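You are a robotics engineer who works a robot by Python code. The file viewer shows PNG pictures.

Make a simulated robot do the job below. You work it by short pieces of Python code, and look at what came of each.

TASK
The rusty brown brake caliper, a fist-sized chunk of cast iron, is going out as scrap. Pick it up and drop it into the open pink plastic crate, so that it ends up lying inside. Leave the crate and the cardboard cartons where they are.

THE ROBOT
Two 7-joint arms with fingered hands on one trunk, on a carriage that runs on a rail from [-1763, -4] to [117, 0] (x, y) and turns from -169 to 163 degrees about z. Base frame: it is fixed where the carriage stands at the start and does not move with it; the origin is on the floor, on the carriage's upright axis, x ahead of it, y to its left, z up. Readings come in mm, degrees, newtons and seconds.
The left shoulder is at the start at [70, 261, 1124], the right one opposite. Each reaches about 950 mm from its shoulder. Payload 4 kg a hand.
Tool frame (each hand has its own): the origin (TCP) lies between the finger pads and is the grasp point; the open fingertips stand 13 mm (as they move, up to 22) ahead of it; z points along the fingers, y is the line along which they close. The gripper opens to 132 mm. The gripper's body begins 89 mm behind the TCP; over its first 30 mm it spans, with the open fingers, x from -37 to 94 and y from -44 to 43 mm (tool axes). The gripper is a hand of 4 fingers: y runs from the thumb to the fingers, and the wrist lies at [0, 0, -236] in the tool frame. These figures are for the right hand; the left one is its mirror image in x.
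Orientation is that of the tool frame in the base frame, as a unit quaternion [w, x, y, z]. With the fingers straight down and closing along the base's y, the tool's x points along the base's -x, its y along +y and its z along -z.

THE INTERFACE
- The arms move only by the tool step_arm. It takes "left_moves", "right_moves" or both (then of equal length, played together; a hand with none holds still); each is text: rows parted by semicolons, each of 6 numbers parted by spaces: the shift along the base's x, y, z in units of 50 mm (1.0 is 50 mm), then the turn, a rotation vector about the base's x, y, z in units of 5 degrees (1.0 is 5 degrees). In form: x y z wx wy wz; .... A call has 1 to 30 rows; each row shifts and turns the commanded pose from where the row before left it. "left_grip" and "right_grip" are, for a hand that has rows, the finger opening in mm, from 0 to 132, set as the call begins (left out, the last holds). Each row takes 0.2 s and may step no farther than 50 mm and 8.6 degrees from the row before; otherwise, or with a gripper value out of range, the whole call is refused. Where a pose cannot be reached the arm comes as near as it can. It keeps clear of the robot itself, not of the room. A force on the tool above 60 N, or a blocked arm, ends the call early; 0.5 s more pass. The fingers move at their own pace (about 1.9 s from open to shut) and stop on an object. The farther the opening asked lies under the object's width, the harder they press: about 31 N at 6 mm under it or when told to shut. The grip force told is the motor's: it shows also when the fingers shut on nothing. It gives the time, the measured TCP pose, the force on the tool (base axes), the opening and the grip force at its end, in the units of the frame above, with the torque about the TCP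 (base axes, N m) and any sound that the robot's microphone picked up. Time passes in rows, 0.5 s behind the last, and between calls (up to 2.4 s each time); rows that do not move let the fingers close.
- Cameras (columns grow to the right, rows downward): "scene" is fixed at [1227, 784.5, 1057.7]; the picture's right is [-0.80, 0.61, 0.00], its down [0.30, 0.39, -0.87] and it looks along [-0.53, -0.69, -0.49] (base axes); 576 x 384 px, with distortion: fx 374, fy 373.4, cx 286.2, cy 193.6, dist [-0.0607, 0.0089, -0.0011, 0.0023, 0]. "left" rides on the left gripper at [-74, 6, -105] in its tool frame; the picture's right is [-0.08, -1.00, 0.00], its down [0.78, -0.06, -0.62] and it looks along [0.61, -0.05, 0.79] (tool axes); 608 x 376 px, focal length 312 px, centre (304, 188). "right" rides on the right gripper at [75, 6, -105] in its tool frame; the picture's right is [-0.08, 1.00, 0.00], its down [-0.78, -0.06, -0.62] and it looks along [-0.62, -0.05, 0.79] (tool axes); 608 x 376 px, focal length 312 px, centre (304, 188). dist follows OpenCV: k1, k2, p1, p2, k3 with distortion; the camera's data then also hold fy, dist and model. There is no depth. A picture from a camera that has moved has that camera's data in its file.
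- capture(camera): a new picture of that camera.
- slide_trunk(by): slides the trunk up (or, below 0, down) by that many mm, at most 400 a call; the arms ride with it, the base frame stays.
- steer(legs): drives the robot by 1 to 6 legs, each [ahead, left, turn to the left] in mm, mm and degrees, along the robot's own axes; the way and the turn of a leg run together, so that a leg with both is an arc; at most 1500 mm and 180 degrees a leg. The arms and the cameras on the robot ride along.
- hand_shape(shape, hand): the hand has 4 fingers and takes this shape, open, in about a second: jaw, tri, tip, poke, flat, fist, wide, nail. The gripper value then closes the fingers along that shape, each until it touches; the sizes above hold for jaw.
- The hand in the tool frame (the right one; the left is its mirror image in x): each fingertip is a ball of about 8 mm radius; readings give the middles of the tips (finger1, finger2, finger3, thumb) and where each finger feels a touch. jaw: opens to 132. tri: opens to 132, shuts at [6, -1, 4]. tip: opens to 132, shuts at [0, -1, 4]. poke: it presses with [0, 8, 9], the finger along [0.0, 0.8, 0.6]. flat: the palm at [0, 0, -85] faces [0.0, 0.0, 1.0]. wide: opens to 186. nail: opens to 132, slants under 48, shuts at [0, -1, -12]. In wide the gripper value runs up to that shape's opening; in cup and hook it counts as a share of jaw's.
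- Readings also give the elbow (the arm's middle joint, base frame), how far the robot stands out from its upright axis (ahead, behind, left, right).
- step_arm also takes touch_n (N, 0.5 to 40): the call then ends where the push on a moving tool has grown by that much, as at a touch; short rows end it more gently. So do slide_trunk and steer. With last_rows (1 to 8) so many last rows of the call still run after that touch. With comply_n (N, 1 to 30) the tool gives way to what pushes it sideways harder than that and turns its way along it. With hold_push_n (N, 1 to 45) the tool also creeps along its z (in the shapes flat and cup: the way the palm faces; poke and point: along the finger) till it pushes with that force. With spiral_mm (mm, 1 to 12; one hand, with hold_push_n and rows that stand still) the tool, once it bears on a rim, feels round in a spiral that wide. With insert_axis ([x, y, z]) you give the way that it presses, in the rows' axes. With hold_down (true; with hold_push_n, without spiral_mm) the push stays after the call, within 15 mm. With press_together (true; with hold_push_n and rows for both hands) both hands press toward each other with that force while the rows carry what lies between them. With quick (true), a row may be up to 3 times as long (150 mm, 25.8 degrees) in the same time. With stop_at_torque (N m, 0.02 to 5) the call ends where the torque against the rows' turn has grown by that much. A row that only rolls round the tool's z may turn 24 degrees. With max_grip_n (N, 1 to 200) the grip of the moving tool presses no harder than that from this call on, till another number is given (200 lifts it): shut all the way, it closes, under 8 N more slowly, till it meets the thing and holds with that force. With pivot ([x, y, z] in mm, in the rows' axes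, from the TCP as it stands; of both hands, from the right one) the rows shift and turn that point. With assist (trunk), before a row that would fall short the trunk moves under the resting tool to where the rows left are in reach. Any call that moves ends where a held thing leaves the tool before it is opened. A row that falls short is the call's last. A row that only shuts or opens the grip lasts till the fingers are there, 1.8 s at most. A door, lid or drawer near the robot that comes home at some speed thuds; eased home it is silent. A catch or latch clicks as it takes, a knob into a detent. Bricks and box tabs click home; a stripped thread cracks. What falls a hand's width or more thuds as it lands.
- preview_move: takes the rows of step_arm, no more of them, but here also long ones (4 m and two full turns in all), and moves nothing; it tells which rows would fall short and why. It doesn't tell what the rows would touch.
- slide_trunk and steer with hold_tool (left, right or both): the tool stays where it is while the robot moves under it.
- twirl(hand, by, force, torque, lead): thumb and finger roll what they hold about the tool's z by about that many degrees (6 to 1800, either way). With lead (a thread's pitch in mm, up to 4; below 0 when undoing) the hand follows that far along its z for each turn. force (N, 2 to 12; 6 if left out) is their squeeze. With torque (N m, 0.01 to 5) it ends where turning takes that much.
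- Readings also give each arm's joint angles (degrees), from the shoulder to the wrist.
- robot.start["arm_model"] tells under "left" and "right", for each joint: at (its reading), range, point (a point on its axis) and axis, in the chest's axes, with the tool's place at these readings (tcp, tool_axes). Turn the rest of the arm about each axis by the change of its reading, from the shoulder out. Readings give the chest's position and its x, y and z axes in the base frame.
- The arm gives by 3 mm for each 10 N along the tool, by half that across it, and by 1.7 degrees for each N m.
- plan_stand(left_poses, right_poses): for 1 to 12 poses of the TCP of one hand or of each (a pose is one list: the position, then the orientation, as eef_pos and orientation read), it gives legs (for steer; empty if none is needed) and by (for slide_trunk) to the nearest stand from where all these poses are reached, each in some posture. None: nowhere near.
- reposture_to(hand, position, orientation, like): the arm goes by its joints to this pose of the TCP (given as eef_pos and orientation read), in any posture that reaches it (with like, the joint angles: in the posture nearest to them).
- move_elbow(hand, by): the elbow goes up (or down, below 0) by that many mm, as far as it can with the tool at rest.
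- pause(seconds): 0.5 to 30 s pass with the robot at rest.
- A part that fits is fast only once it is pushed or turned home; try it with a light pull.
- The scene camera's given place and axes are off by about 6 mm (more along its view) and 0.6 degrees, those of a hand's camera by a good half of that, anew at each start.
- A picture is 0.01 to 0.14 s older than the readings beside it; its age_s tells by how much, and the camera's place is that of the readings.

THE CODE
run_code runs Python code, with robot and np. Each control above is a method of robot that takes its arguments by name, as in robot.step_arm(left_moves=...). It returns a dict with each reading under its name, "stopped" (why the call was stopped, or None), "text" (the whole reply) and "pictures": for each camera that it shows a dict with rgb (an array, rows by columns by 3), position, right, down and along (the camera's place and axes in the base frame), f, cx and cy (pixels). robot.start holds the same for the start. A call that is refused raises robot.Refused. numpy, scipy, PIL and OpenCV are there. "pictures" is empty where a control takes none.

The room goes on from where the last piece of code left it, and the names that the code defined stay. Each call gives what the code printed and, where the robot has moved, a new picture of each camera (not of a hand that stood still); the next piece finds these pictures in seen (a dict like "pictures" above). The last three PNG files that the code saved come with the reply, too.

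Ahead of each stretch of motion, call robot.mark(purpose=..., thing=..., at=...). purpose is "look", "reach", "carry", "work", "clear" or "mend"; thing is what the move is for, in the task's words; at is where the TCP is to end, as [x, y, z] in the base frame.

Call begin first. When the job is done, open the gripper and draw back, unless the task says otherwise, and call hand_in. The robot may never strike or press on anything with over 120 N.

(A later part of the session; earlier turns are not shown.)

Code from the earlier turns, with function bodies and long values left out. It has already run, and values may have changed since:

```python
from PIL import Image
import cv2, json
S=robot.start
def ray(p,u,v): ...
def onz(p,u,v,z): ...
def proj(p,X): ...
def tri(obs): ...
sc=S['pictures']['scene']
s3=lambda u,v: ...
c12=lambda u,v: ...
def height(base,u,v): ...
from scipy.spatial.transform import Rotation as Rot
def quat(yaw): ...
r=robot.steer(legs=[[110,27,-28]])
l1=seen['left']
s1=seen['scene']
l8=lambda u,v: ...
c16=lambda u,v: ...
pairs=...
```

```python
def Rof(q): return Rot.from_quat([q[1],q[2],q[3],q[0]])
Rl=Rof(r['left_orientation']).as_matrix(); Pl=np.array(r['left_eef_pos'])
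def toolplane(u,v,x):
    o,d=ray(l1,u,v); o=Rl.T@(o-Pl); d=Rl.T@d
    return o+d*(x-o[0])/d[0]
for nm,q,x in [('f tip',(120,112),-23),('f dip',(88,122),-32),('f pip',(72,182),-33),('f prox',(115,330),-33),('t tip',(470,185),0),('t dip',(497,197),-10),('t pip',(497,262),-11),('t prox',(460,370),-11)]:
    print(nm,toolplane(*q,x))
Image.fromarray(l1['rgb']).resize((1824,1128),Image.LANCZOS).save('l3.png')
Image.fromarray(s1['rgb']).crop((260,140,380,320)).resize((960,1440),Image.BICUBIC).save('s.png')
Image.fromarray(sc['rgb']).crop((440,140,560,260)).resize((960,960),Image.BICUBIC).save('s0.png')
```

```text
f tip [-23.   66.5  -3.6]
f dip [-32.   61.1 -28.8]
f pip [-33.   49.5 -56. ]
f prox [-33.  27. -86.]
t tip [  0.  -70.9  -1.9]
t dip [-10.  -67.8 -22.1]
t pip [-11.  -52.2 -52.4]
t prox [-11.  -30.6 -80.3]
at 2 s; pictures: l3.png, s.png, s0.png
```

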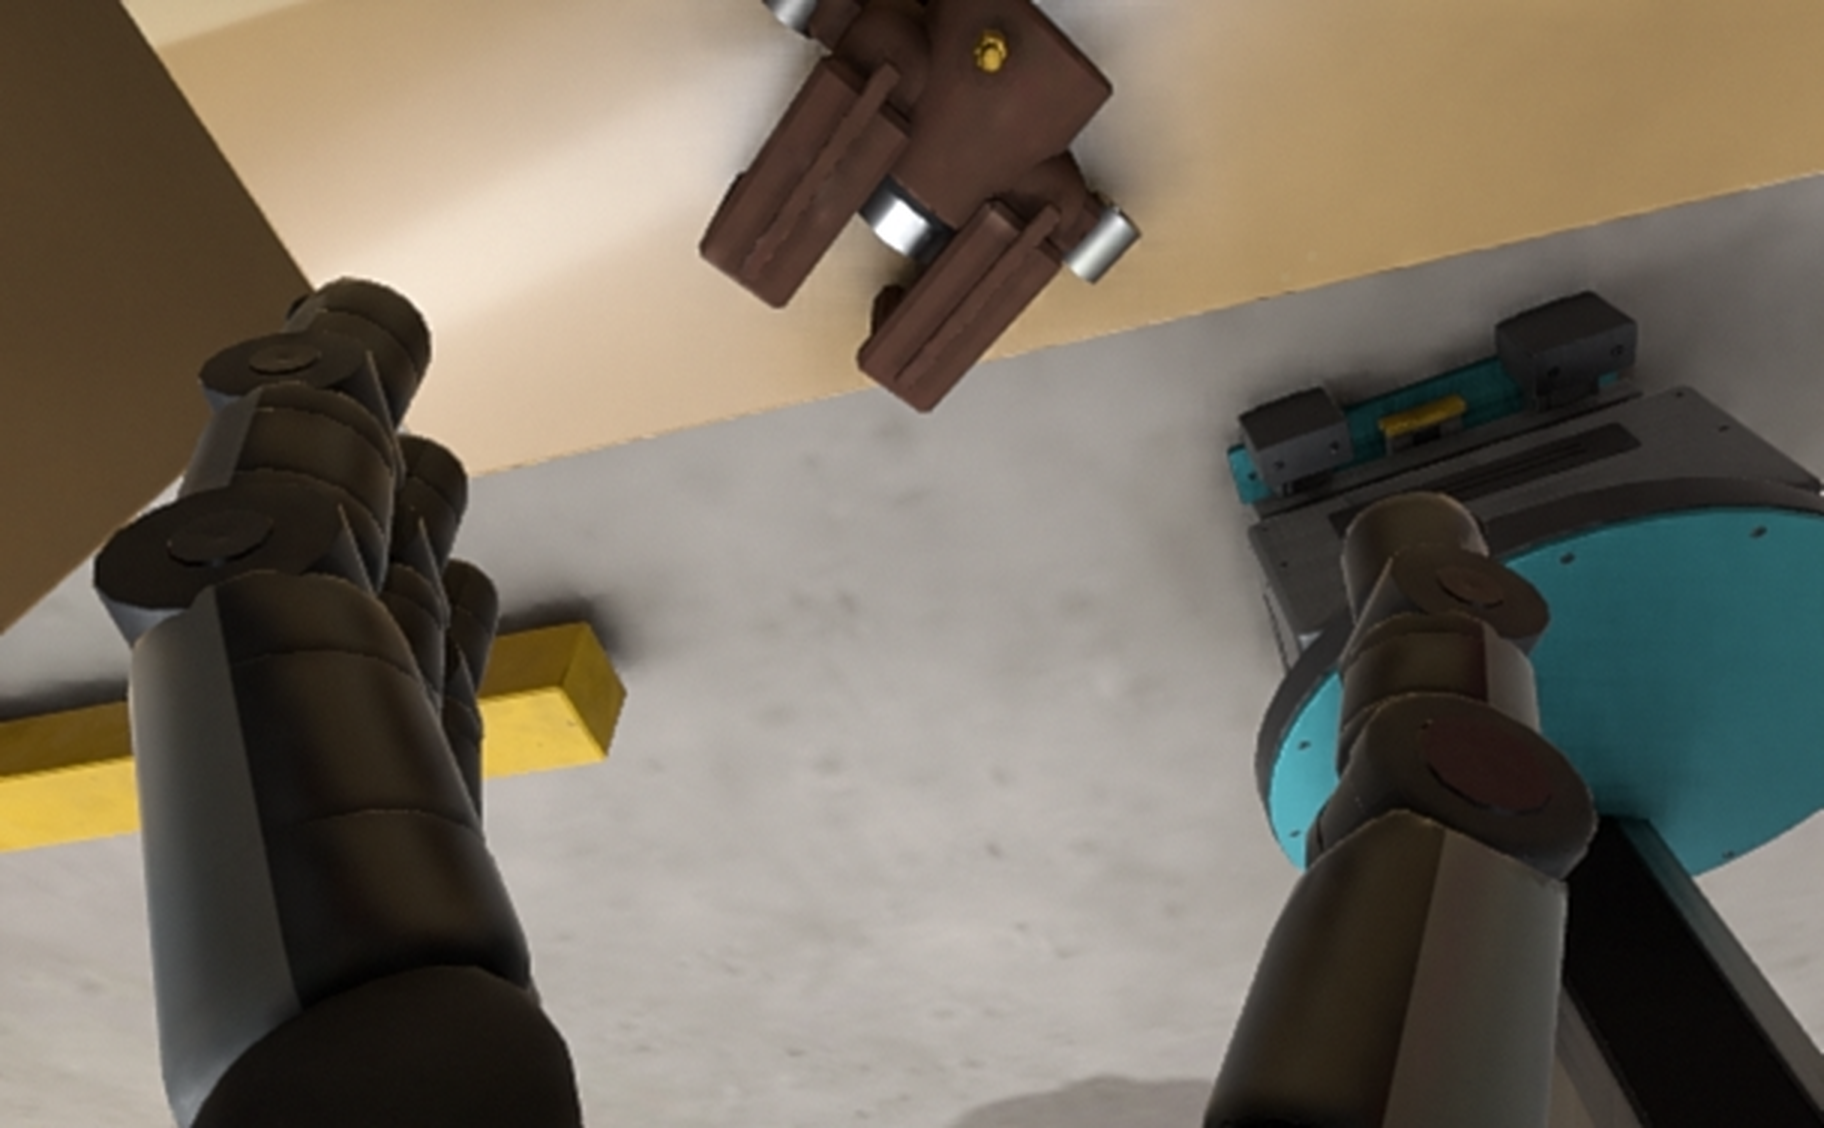

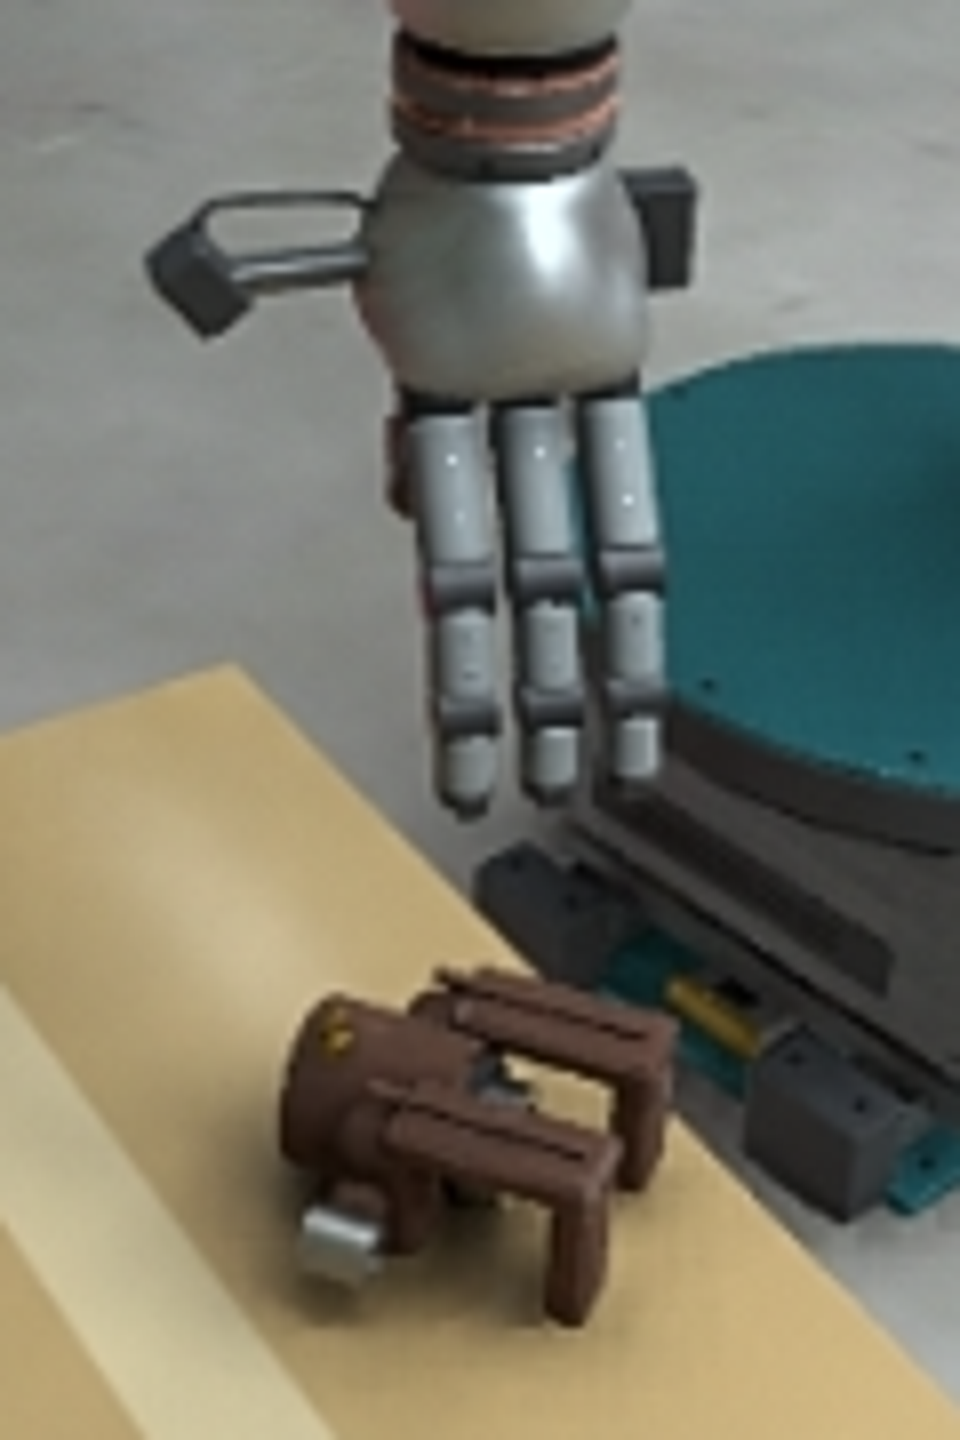

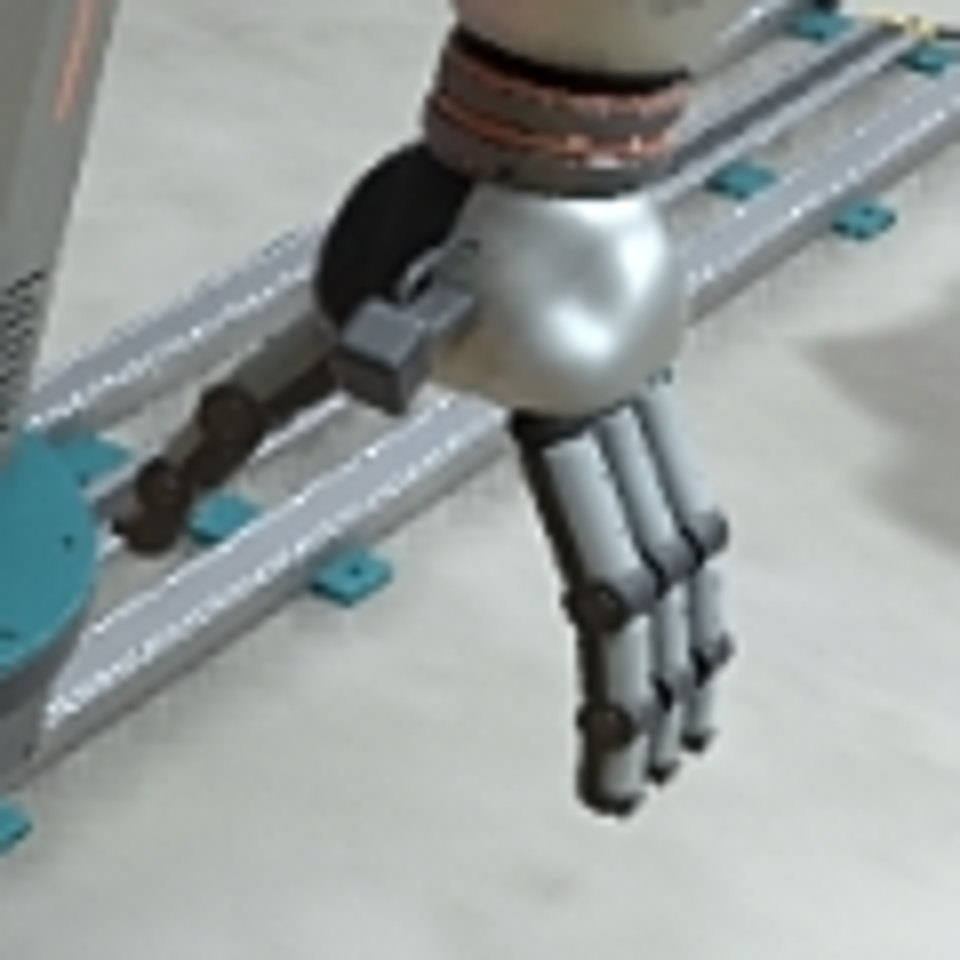

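```python
def rows(d,w,n,ease=True):
    t=np.linspace(0,1,n+1)
    s=(0.5*(3*t**2-2*t**3)+0.5*t) if ease else t
    ds=np.diff(s)
    return [np.r_[np.array(d,float)*k/50,np.array(w,float)*k/5] for k in ds]
def txt(R): return '; '.join(' '.join(f'{x:.4f}' for x in row) for row in R)
A=rows([-8.8,-1,-112],[0,0,55.6],10)+rows([0,0,-80],[0,0,0],3)+rows([0,0,60],[0,0,0],2)+rows([130,50,60],[0,0,0],5)
print(robot.preview_move(left_moves=txt(A))['text'])
print(proj(s1,[746.7,324.4,577.5]), (260+548.5/8-.5,140+785.5/8-.5))
# arm model
AM=S['arm_model']['left']
def fk(q):
    T=np.eye(4);pts=[]
    for i in range(7):
        p=np.array(AM['point'][i]);a=np.array(AM['axis'][i])
        pts.append((T@np.r_[p,1])[:3])
        R=Rot.from_rotvec(a*np.radians(q[i]-AM['at'][i])).as_matrix()
        M=np.eye(4);M[:3,:3]=R;M[:3,3]=p-R@p;T=T@M
    return (T@np.r_[AM['tcp'],1])[:3],T[:3,:3]@np.array(AM['tool_axes']).T,pts
from scipy.optimize import least_squares
def ik(P,yaw,head,chest,q0):
    C=Rot.from_euler('z',head,degrees=True).as_matrix()
    Pc=C.T@(np.array(P)-chest);Rc=C.T@Rof(quat(yaw)).as_matrix()
    def f(q):
        p,R,_=fk(q);return np.r_[p-Pc,Rot.from_matrix(R@Rc.T).as_rotvec()*500,(q-q0)*0.01]
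    s=least_squares(f,q0);return s.x,C@fk(s.x)[2][3]+chest
q=np.array(r['left_joint angles']);ch=np.array(r['chest position'])
for P in ([703,258,470],[703,258,390],[703,258,450],[833,308,510]):
    q,e=ik(P,27.6,-28,ch,q);print(P,q,e)
```

```text
every row is in reach
left fingertips at the last pose, as now bent (base frame): [[818.0, 384.0, 505.0], [798.0, 373.0, 505.0], [777.0, 362.0, 505.0], [867.0, 240.0, 506.0]]
[[333.7 237.3]] (328.0625, 237.6875)
[703, 258, 470] [ -4.1  32.   -9.   85.7  31.5 -77.5 151. ] [393.9 364.7 803.8]
[703, 258, 390] [  2.2  27.5 -13.9  66.1  30.4 -64.8 146. ] [411.9 324.  791.5]
[703, 258, 450] [ -2.9  30.9 -10.2  81.4  31.  -74.5 149.9] [396.7 356.  800.3]
[833, 308, 510] [ 18.1  36.3 -11.9  59.7  39.1 -77.  136.4] [506.2 330.2 844.3]
at 2 s; pictures: scene
```

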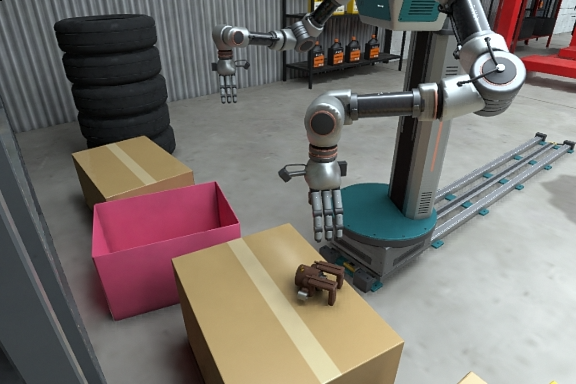

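```python
robot.mark(purpose="reach",thing="brake caliper",at=[703,258,392])
r=robot.step_arm(left_moves=txt(rows([-8.8,-1,-112],[0,0,55.6],9)))
print(r['text'])
l2=r['pictures']['left']
Image.fromarray(l2['rgb']).resize((1824,1128),Image.BICUBIC).save('l3.png')
```

```text
t: 4.4
left_eef_pos: [702.2, 257.5, 467.9]
left_orientation: [0.0, -0.237, 0.971, -0.003]
left_wrist_force: [0.7, 0.1, 0.7]
left_torque: [-0.02, 0.02, -0.02]
left_grip_width: 131.7
left_grip_force: 0.1
left_shape: jaw
left_fingertips: [[-22.9, 74.9, 5.4], [-0.2, 74.3, 4.5], [23.4, 73.7, 4.9], [-0.5, -75.8, 3.4]]
left_joint angles: [-4.4, 31.9, -8.7, 85.9, 31.6, -77.4, 150.7]
left_elbow: [393.1, 368.3, 804.4]
right_eef_pos: [453.1, -589.3, 645.7]
right_orientation: [0.0, 0.243, 0.97, 0.0]
right_wrist_force: [0.1, -0.1, 0.1]
right_torque: [-0.01, 0.02, 0.02]
right_grip_width: 131.8
right_grip_force: 0.1
right_shape: jaw
right_fingertips: [[23.2, 74.1, 4.8], [0.3, 73.4, 4.5], [-22.3, 73.4, 4.6], [-0.2, -75.3, 3.7]]
right_joint angles: [29.0, 33.3, -34.6, 91.8, 42.6, -98.6, -60.1]
right_elbow: [121.8, -514.4, 854.1]
left joints allow a turn about the tool's z of: [360.0, -90.0]
trunk travel left (down, up): [-601.0, 339.0]
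robot x, y, heading: [111.9, -0.3, -28.0]
stands out: [626.0, 1897.0, 597.0, 1090.0]
chest position: [111.5, 0.8, 1123.5]
chest axes: [[0.883, -0.4694, 0.0001], [0.4694, 0.883, -0.0001], [0.0, 0.0001, 1.0]]
Traceback (most recent call last):
  File "code11", line 5, in <module>
    l2=r['pictures']['left']
       ~~~~~~~~~~~~~^^^^^^^^
KeyError: 'left'
at 4 s; pictures: scene, left
```

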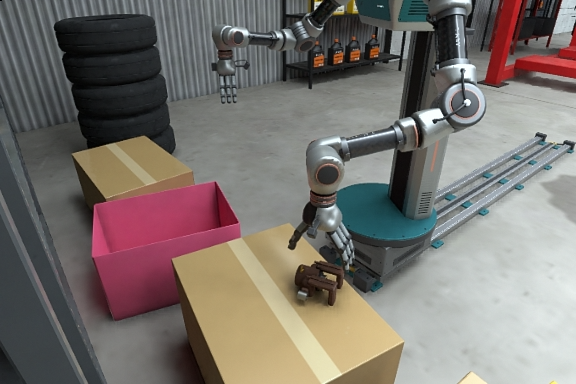

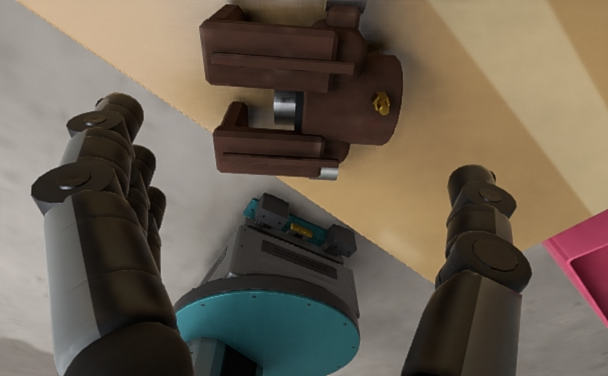

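```python
l2=seen['left'];s2=seen['scene']
Image.fromarray(l2['rgb']).crop((190,0,420,190)).resize((1610,1330),Image.BICUBIC).point(lambda v:int(255*(v/255)**0.7)).save('l.png')
```

```text
at 4 s; pictures: l.png
```

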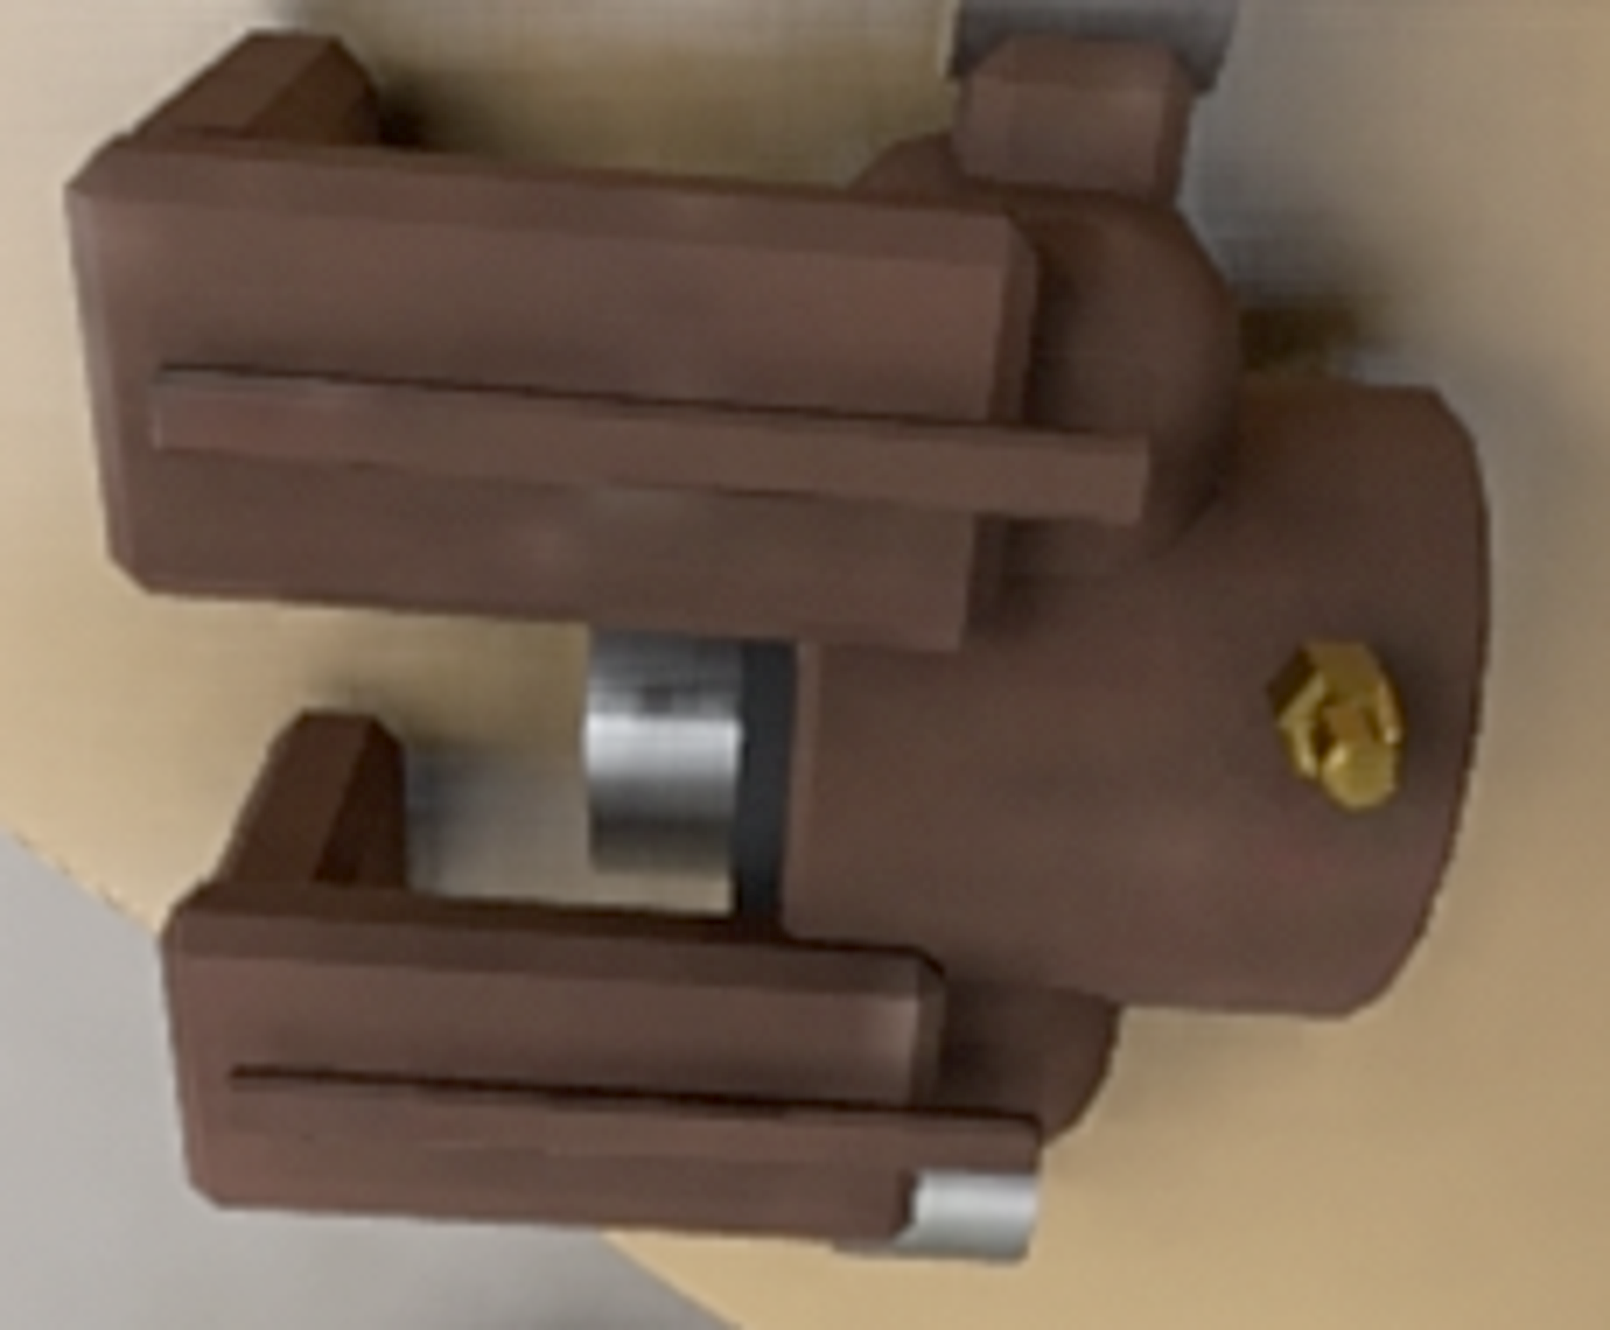

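```python
l7=lambda u,v:(190+(u+.5)/7-.5,(v+.5)/7-.5)
Rl=Rof(r['left_orientation']).as_matrix(); Pl=np.array(r['left_eef_pos'])
tt=lambda X:Rl.T@(X-Pl)
pairs={'nipple':((883,162),(1362,778)),'near rib back':((622,190),(1143,485)),'far rib back':((1055,565),(1037,1150)),
'near front outer':((112,668),(75,190)),'near front inner':((318,818),(125,578)),'far front inner':((532,965),(172,925)),'far front outer':((708,1095),(205,1195)),'near back inner':((660,365),(962,648)),'far back inner':((885,555),(925,975))}
for k,(a,b) in pairs.items():
    X,e=tri([(l1,*l8(*a)),(l2,*l7(*b))]);print(k,X,e,'tool',tt(X))
for z in (404,408,412): print('cyl end top',z,tt(onz(l2,*l7(1480,690),z)))
for z in (345,350,355): print('feet',z,tt(onz(l2,*l7(250,35),z)),tt(onz(l2,*l7(300,712),z)))
```

```text
nipple [731.7 229.  428.8] [0.2, 0.2] tool [-13.1 -38.7  39.3]
near rib back [738.4 252.8 422.3] [0.4, 0.4] tool [-30.  -20.6  45.7]
far rib back [687.5 225.4 418.3] [1.0, 1.0] tool [ 27.8 -21.4  49.7]
near front outer [718.7 320.9 425.4] [0.1, 0.1] tool [-43.9  48.9  42.2]
near front inner [694.  310.2 419.3] [0.8, 0.8] tool [-17.1  50.9  48.2]
far front inner [665.9 297.1 413.6] [1.1, 1.1] tool [13.9 52.2 54. ]
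far front outer [641.5 284.5 413.2] [1.3, 1.3] tool [41.4 52.3 54.4]
near back inner [721.8 256.1 419.2] [0.2, 0.2] tool [-16.8 -10.   48.7]
far back inner [694.6 241.8 414.3] [1.3, 1.3] tool [ 13.9 -10.2  53.6]
cyl end top 404 [-10.9 -54.1  64.2]
cyl end top 408 [-12.4 -52.7  60.2]
cyl end top 412 [-13.9 -51.3  56.2]
feet 345 [-41.3  54.2 122.5] [ 23.5  53.8 122.6]
feet 350 [-42.   53.2 117.5] [ 21.4  52.8 117.6]
feet 355 [-42.8  52.1 112.5] [ 19.2  51.7 112.6]
at 4 s; pictures: none, as the robot has not moved
```

```python
robot.mark(purpose="reach",thing="brake caliper",at=[703,258.5,394])
r=robot.step_arm(left_moves=txt(rows([1.0,1.1,-74],[0,0,0],7)))
print(r['stopped'],r['left_eef_pos'],r['left_wrist_force'])
if r['stopped'] is None and np.linalg.norm(r['left_wrist_force'])<4:
    r=robot.step_arm(left_moves='0 0 0 0 0 0',left_grip=0)
print(r['text'])
```

```text
None [706.3, 258.4, 409.6] [-10.6, 7.7, 30.6]
t: 6.3
left_eef_pos: [706.3, 258.4, 409.6]
left_orientation: [0.015, -0.232, 0.972, -0.033]
left_wrist_force: [-10.6, 7.7, 30.6]
left_torque: [-2.2, -1.1, -0.46]
left_grip_width: 131.8
left_grip_force: 0.1
left_shape: jaw
left_fingertips: [[-22.9, 74.9, 5.4], [-0.2, 74.3, 4.5], [23.4, 73.7, 4.9], [-0.2, -79.8, 0.9]]
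left_touch: [-, -, -, [-0.3, -80.0, 7.5]]
left_joint angles: [-1.3, 29.2, -11.1, 72.0, 32.8, -64.1, 144.6]
left_elbow: [396.7, 340.2, 797.0]
right_eef_pos: [451.4, -589.4, 645.5]
right_orientation: [0.002, 0.242, 0.97, 0.0]
right_wrist_force: [-0.9, -0.1, -0.7]
right_torque: [0.0, -0.01, -0.04]
right_grip_width: 131.8
right_grip_force: 0.1
right_shape: jaw
right_fingertips: [[23.2, 74.1, 4.8], [0.3, 73.4, 4.5], [-22.3, 73.4, 4.6], [-0.2, -75.3, 3.7]]
right_joint angles: [28.9, 33.2, -34.7, 91.6, 42.6, -98.4, -60.2]
right_elbow: [121.8, -514.4, 854.1]
left joints allow a turn about the tool's z of: [360.0, -80.0]
trunk travel left (down, up): [-601.0, 339.0]
robot x, y, heading: [111.8, -0.3, -28.0]
stands out: [624.0, 1897.0, 602.0, 1090.0]
chest position: [107.3, -0.3, 1124.0]
chest axes: [[0.8832, -0.469, 0.0031], [0.469, 0.8832, 0.0022], [-0.0037, -0.0005, 1.0]]
at 6 s; pictures: scene, left
```

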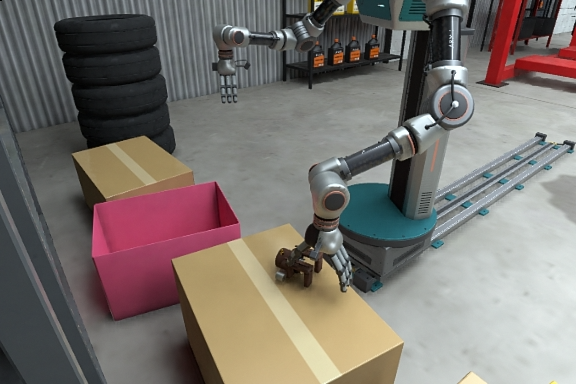

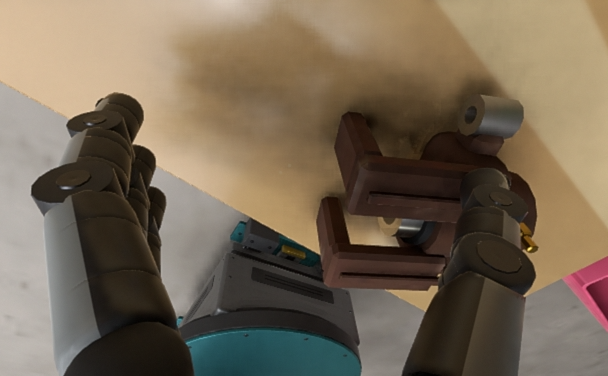

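```python
l3=seen['left'];s3p=seen['scene']
Image.fromarray(l3['rgb']).crop((300,80,560,310)).resize((1560,1380),Image.BICUBIC).point(lambda v:int(255*(v/255)**0.7)).save('l.png')
a=Image.fromarray(s2['rgb']).crop((250,200,380,320)).resize((780,720),Image.BICUBIC)
b=Image.fromarray(s3p['rgb']).crop((250,200,380,320)).resize((780,720),Image.BICUBIC)
c=Image.new('RGB',(1560,720));c.paste(a,(0,0));c.paste(b,(780,0));c.save('s.png')
```

```text
at 6 s; pictures: l.png, s.png
```

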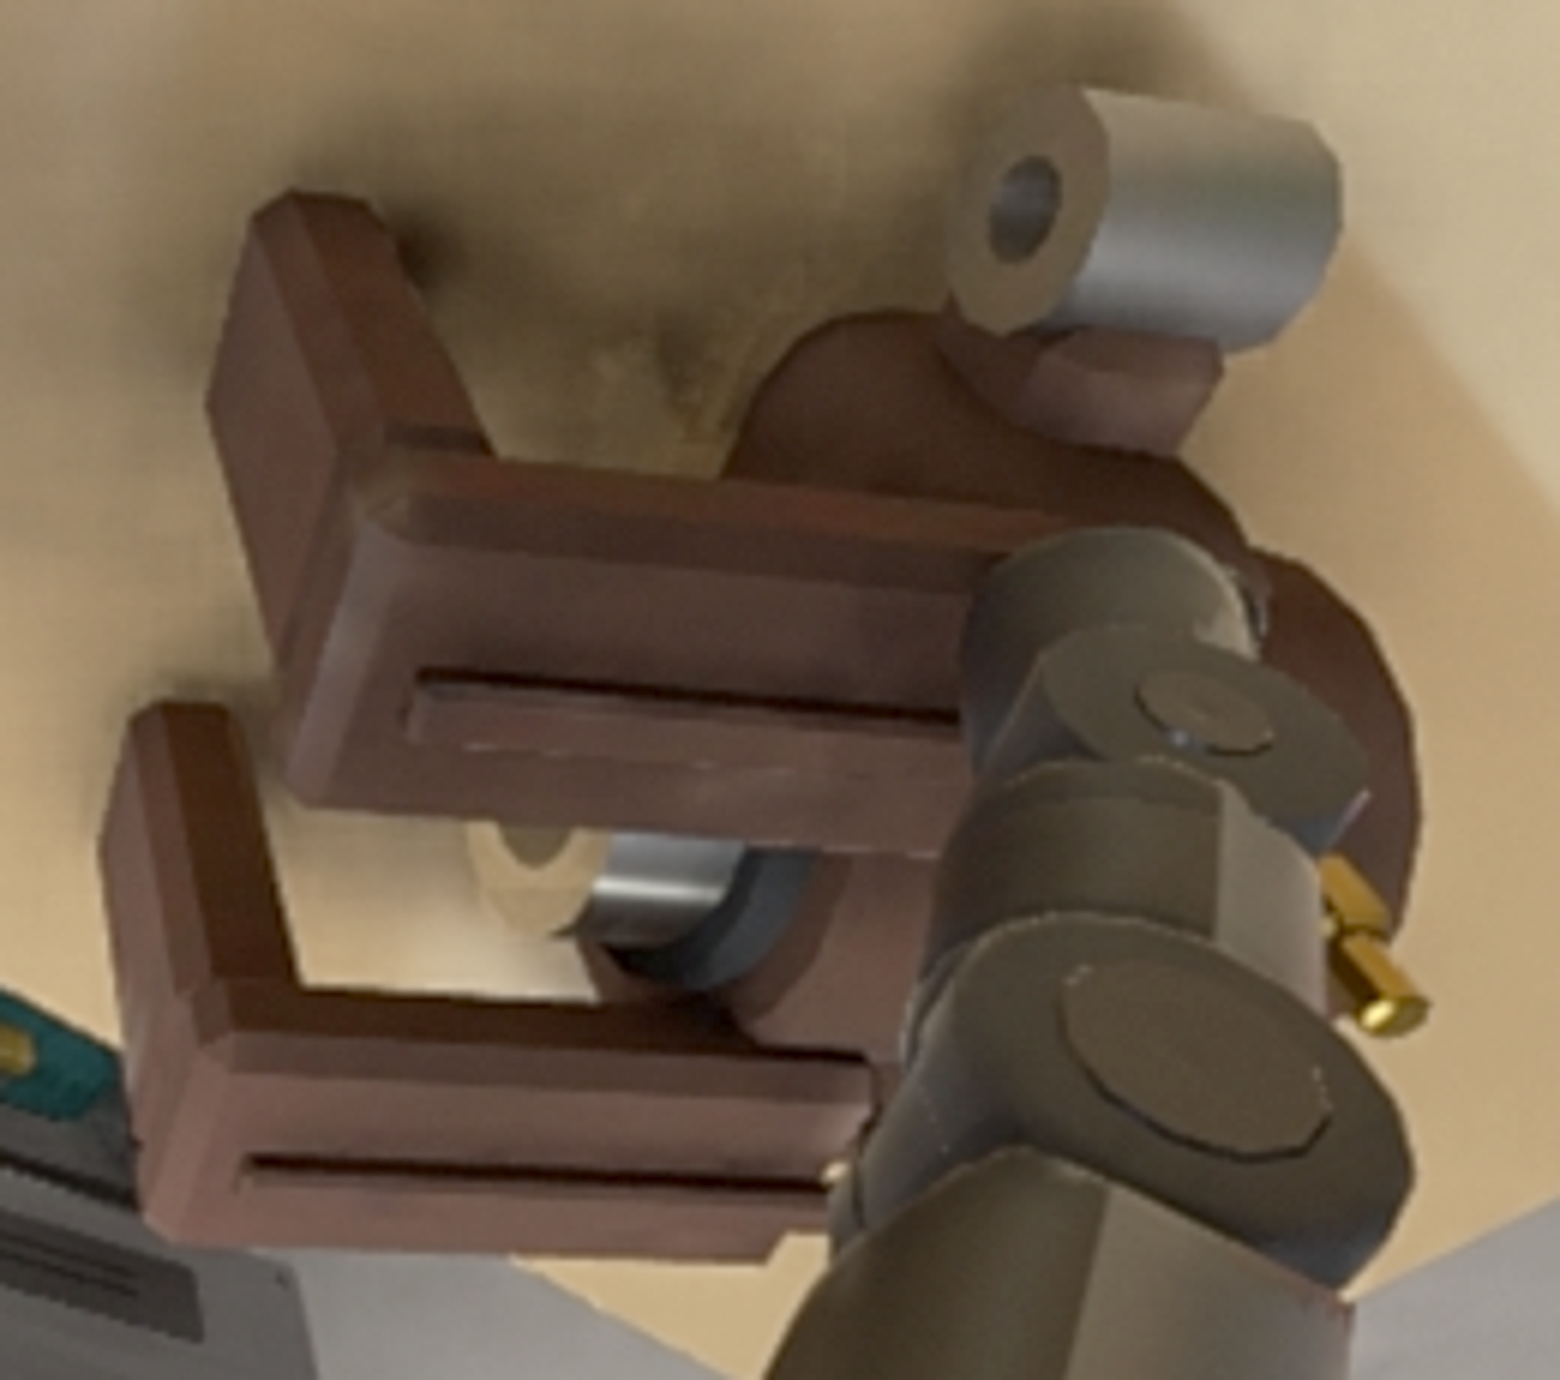

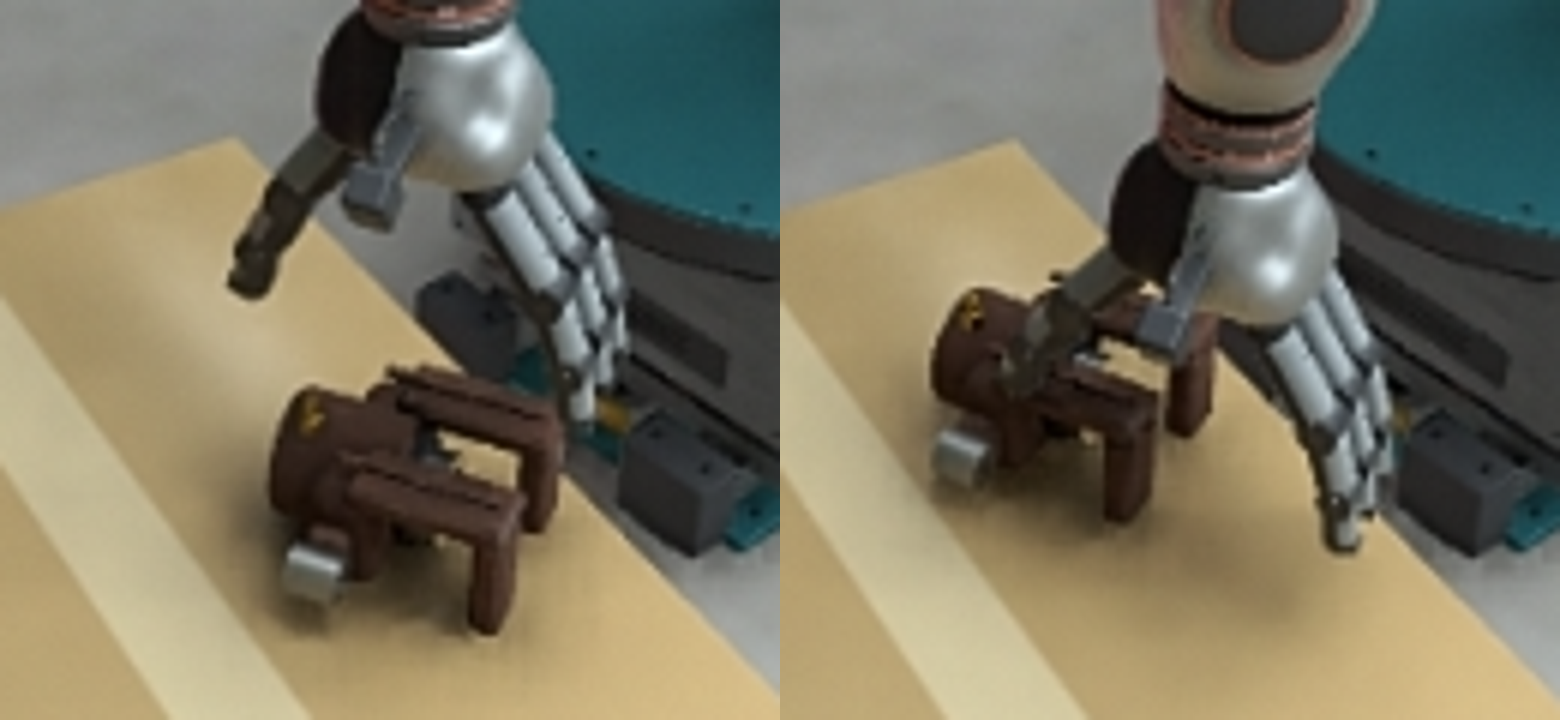

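```python
l6=lambda u,v:(300+(u+.5)/6-.5,80+(v+.5)/6-.5)
c6=lambda u,v:(250+(u+.5)/6-.5,200+(v+.5)/6-.5)
print('scene feet before',onz(s2,*c6(485,632),350),onz(s2,*c6(538,531),350))
print('scene feet now',onz(s3p,*c6(1120-780,520),350),onz(s3p,*c6(1184-780,436),350))
print('hand feet before',onz(l2,*l7(250,35),350),onz(l2,*l7(300,712),350))
print('hand feet now',onz(l3,*l6(292,193),350),onz(l3,*l6(160,703),350))
print('rib before',onz(l2,*l7(160,378),421),onz(l2,*l7(235,1082),421),onz(l2,*l7(1362,778),429))
print('rib now',onz(l3,*l6(415,695),421),onz(l3,*l6(245,1175),421),onz(l3,*l6(1393,1013),429))
```

```text
scene feet before [726.5 312.2 350. ] [666.4 282.3 350. ]
scene feet now [731.7 223.5 350. ] [671.9 198.7 350. ]
hand feet before [715.2 323.4 350. ] [659.1 293.8 350. ]
hand feet now [721.4 234.8 350. ] [663.9 211.2 350. ]
rib before [709.5 312.6 421. ] [660.7 286.8 421. ] [731.9 229.1 429. ]
rib now [716.2 237.1 421. ] [670.  217.9 421. ] [731.1 159.8 429. ]
at 6 s; pictures: none, as the robot has not moved
```

```python
robot.mark(purpose="mend",thing="brake caliper",at=[704,172,465])
dz=[18,24,18,8,3,0,0,0]; f=np.array([0,0,0.04,0.16,0.26,0.26,0.19,0.09])
A=[np.r_[np.array([1*k,-86.5*k,z])/50,0,0,-5*k/5] for z,k in zip(dz,f)]
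r=robot.step_arm(left_moves=txt(A))
print(r['text'])
```

```text
t: 8.4
left_eef_pos: [705.4, 171.9, 467.3]
left_orientation: [0.002, -0.197, 0.98, 0.002]
left_wrist_force: [-0.4, -0.5, 0.2]
left_torque: [0.01, 0.01, 0.02]
left_grip_width: 131.8
left_grip_force: 0.0
left_shape: jaw
left_fingertips: [[-22.9, 74.9, 5.4], [-0.2, 74.3, 4.5], [23.4, 73.7, 4.9], [0.0, -75.7, 3.4]]
left_joint angles: [2.2, 26.2, -15.9, 84.5, 25.9, -80.3, 152.6]
left_elbow: [407.2, 314.5, 788.5]
right_eef_pos: [452.4, -589.4, 644.5]
right_orientation: [0.0, 0.242, 0.97, 0.0]
right_wrist_force: [-0.1, -0.5, -0.3]
right_torque: [0.03, 0.02, 0.0]
right_grip_width: 131.8
right_grip_force: 0.0
right_shape: jaw
right_fingertips: [[23.2, 74.1, 4.8], [0.3, 73.4, 4.5], [-22.3, 73.4, 4.6], [-0.2, -75.3, 3.7]]
right_joint angles: [29.0, 33.2, -34.6, 91.8, 42.6, -98.6, -60.1]
right_elbow: [121.8, -514.4, 854.1]
left joints allow a turn about the tool's z of: [360.0, -60.0]
trunk travel left (down, up): [-601.0, 339.0]
robot x, y, heading: [111.9, -0.3, -28.0]
stands out: [626.0, 1897.0, 518.0, 1090.0]
chest position: [111.9, -0.7, 1124.1]
chest axes: [[0.883, -0.4694, 0.0], [0.4694, 0.883, 0.0], [0.0, 0.0, 1.0]]
at 8 s; pictures: scene, left
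```

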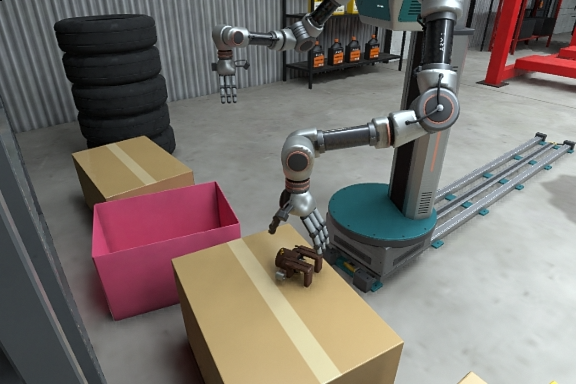

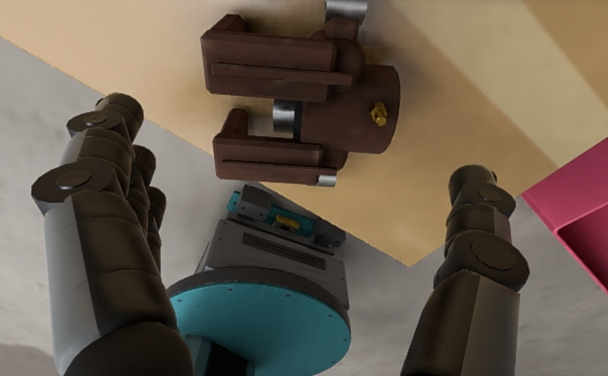

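```python
l4=seen['left']
l4b=robot.capture(camera='left')['pictures']['left']
print('change',np.abs(cv2.GaussianBlur(l4['rgb'],(5,5),0).astype(float)-cv2.GaussianBlur(l4b['rgb'],(5,5),0))[0:190,190:420].max())
Image.fromarray(l4b['rgb']).crop((190,0,420,190)).resize((1610,1330),Image.BICUBIC).point(lambda v:int(255*(v/255)**0.7)).save('l.png')
```

```text
change 7.0
at 8 s; pictures: l.png
```

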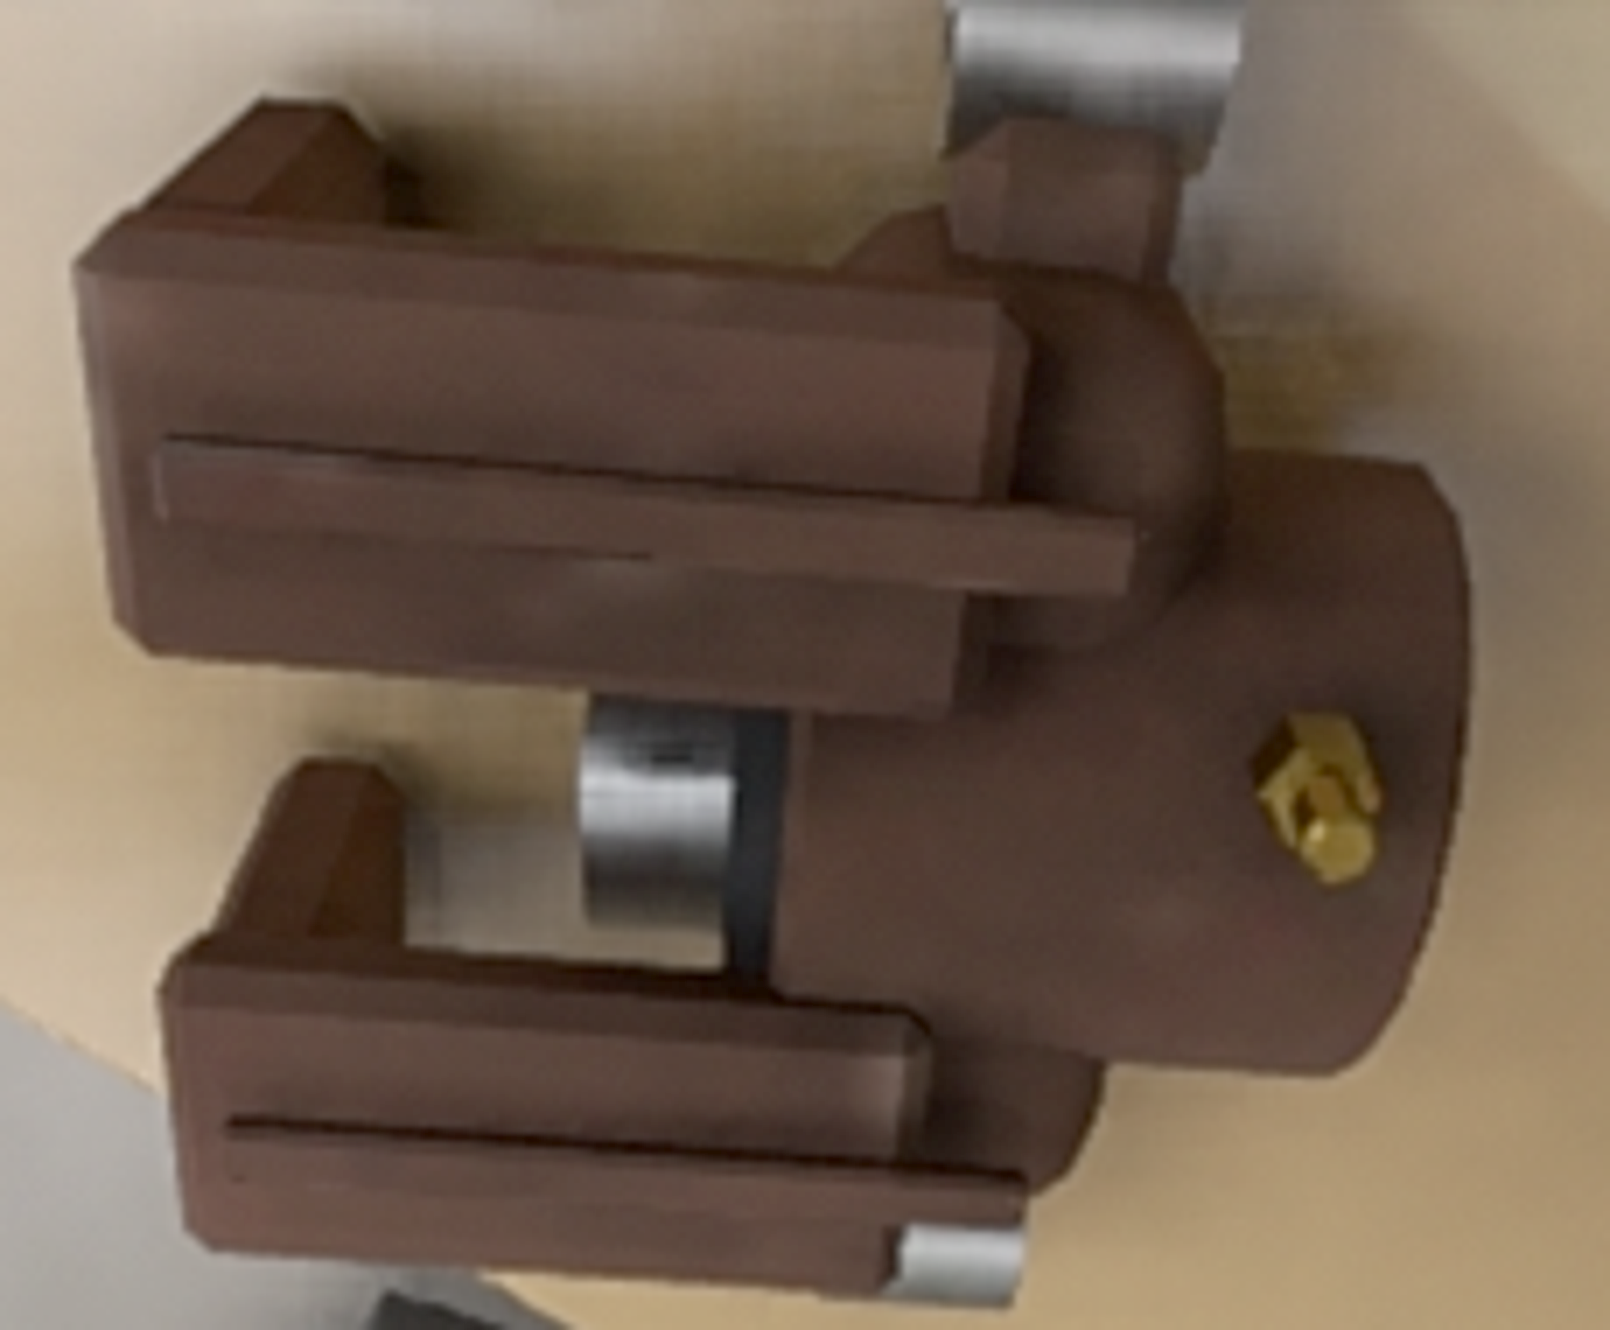

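```python
Rl=Rof(r['left_orientation']).as_matrix(); Pl=np.array(r['left_eef_pos'])
pairs={'nipple':((1393,1013),(1340,848)),'near rib front':((420,678),(165,440)),'far rib front':((248,1162),(232,1120)),'near foot':((292,193),(265,100)),'far foot':((160,703),(305,762)),'near front inner':((305,805),(148,652)),'far front outer':((180,1243),(212,1250)),'far back inner':((865,1058),(905,1015))}
for k,(a,b) in pairs.items():
    X,e=tri([(l3,*l6(*a)),(l4b,*l7(*b))]);print(k,X,e,'tool',tt(X))
for z in (405,410,415):
    print(z,'front',[tt(onz(l4b,*l7(*q),z-3)) for q in [(78,265),(118,622),(160,988),(186,1225)]],'cyl',tt(onz(l4b,*l7(1462,750),z-5)))
```

```text
nipple [724.3 132.9 413.3] [0.5, 0.5] tool [ -2.1 -43.4  53.9]
near rib front [708.6 226.1 404.9] [0.5, 0.5] tool [-23.6  48.6  62.7]
far rib front [653.1 202.7 403.9] [0.8, 0.8] tool [36.7 48.4 63.4]
near foot [720.1 233.8 347.9] [0.6, 0.6] tool [-37.   51.1 119.8]
far foot [660.7 209.2 346.5] [0.9, 0.9] tool [ 27.4  51.3 120.8]
near front inner [690.6 222.8 400.3] [0.9, 0.9] tool [-5.7 52.5 67.2]
far front outer [637.  199.6 402.1] [1.1, 1.1] tool [52.7 51.7 65.1]
far back inner [688.3 151.6 398.5] [0.8, 0.8] tool [ 23.9 -12.3  68.7]
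405 front [array([-34.1,  54.6,  65.6]), array([-7.9, 54.7, 65.5]), array([25.3, 54.7, 65.4]), array([51.2, 54.8, 65.2])] cyl [ -5.  -55.4  67.2]
410 front [array([-35.3,  53.2,  60.6]), array([-9.8, 53.3, 60.5]), array([22.3, 53.3, 60.4]), array([47.5, 53.4, 60.2])] cyl [ -7.  -53.7  62.2]
415 front [array([-36.5,  51.8,  55.6]), array([-11.8,  51.8,  55.5]), array([19.4, 51.8, 55.4]), array([43.8, 51.9, 55.3])] cyl [ -9.  -51.9  57.2]
at 8 s; pictures: none, as the robot has not moved
```

```python
robot.mark(purpose="reach",thing="brake caliper",at=[698,169,384])
dz=[-10,-14,-14,-14,-13,-10,-6]; f=[0.35,0.4,0.25,0,0,0,0]
A=[np.r_[np.array([-7.0*k,-3.2*k,z])/50,0,0,0] for z,k in zip(dz,f)]
r=robot.step_arm(left_moves=txt(A),touch_n=8)
print(r['text'])
```

```text
t: 12.0
left_eef_pos: [697.8, 168.6, 387.0]
left_orientation: [0.001, -0.197, 0.98, 0.002]
left_wrist_force: [-0.3, -0.3, 0.1]
left_torque: [0.01, 0.0, 0.01]
left_grip_width: 131.8
left_grip_force: 0.0
left_shape: jaw
left_fingertips: [[-22.9, 74.9, 5.4], [-0.2, 74.3, 4.5], [23.4, 73.7, 4.9], [0.0, -75.7, 3.4]]
left_joint angles: [6.3, 21.8, -19.9, 66.0, 24.5, -66.7, 149.4]
left_elbow: [417.4, 278.5, 777.0]
right_eef_pos: [452.4, -589.5, 644.3]
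right_orientation: [0.0, 0.242, 0.97, 0.0]
right_wrist_force: [-0.5, -0.1, 0.1]
right_torque: [-0.02, -0.03, 0.02]
right_grip_width: 131.8
right_grip_force: 0.0
right_shape: jaw
right_fingertips: [[23.2, 74.1, 4.8], [0.3, 73.4, 4.5], [-22.3, 73.4, 4.6], [-0.2, -75.3, 3.7]]
right_joint angles: [29.0, 33.2, -34.7, 91.7, 42.6, -98.5, -60.2]
right_elbow: [121.8, -514.4, 854.1]
left joints allow a turn about the tool's z of: [360.0, -70.0]
trunk travel left (down, up): [-601.0, 339.0]
robot x, y, heading: [111.9, -0.3, -28.0]
stands out: [626.0, 1897.0, 512.0, 1090.0]
chest position: [112.0, -0.8, 1124.4]
chest axes: [[0.883, -0.4694, -0.0001], [0.4694, 0.883, 0.0], [0.0001, 0.0, 1.0]]
at 12 s; pictures: scene, left
```

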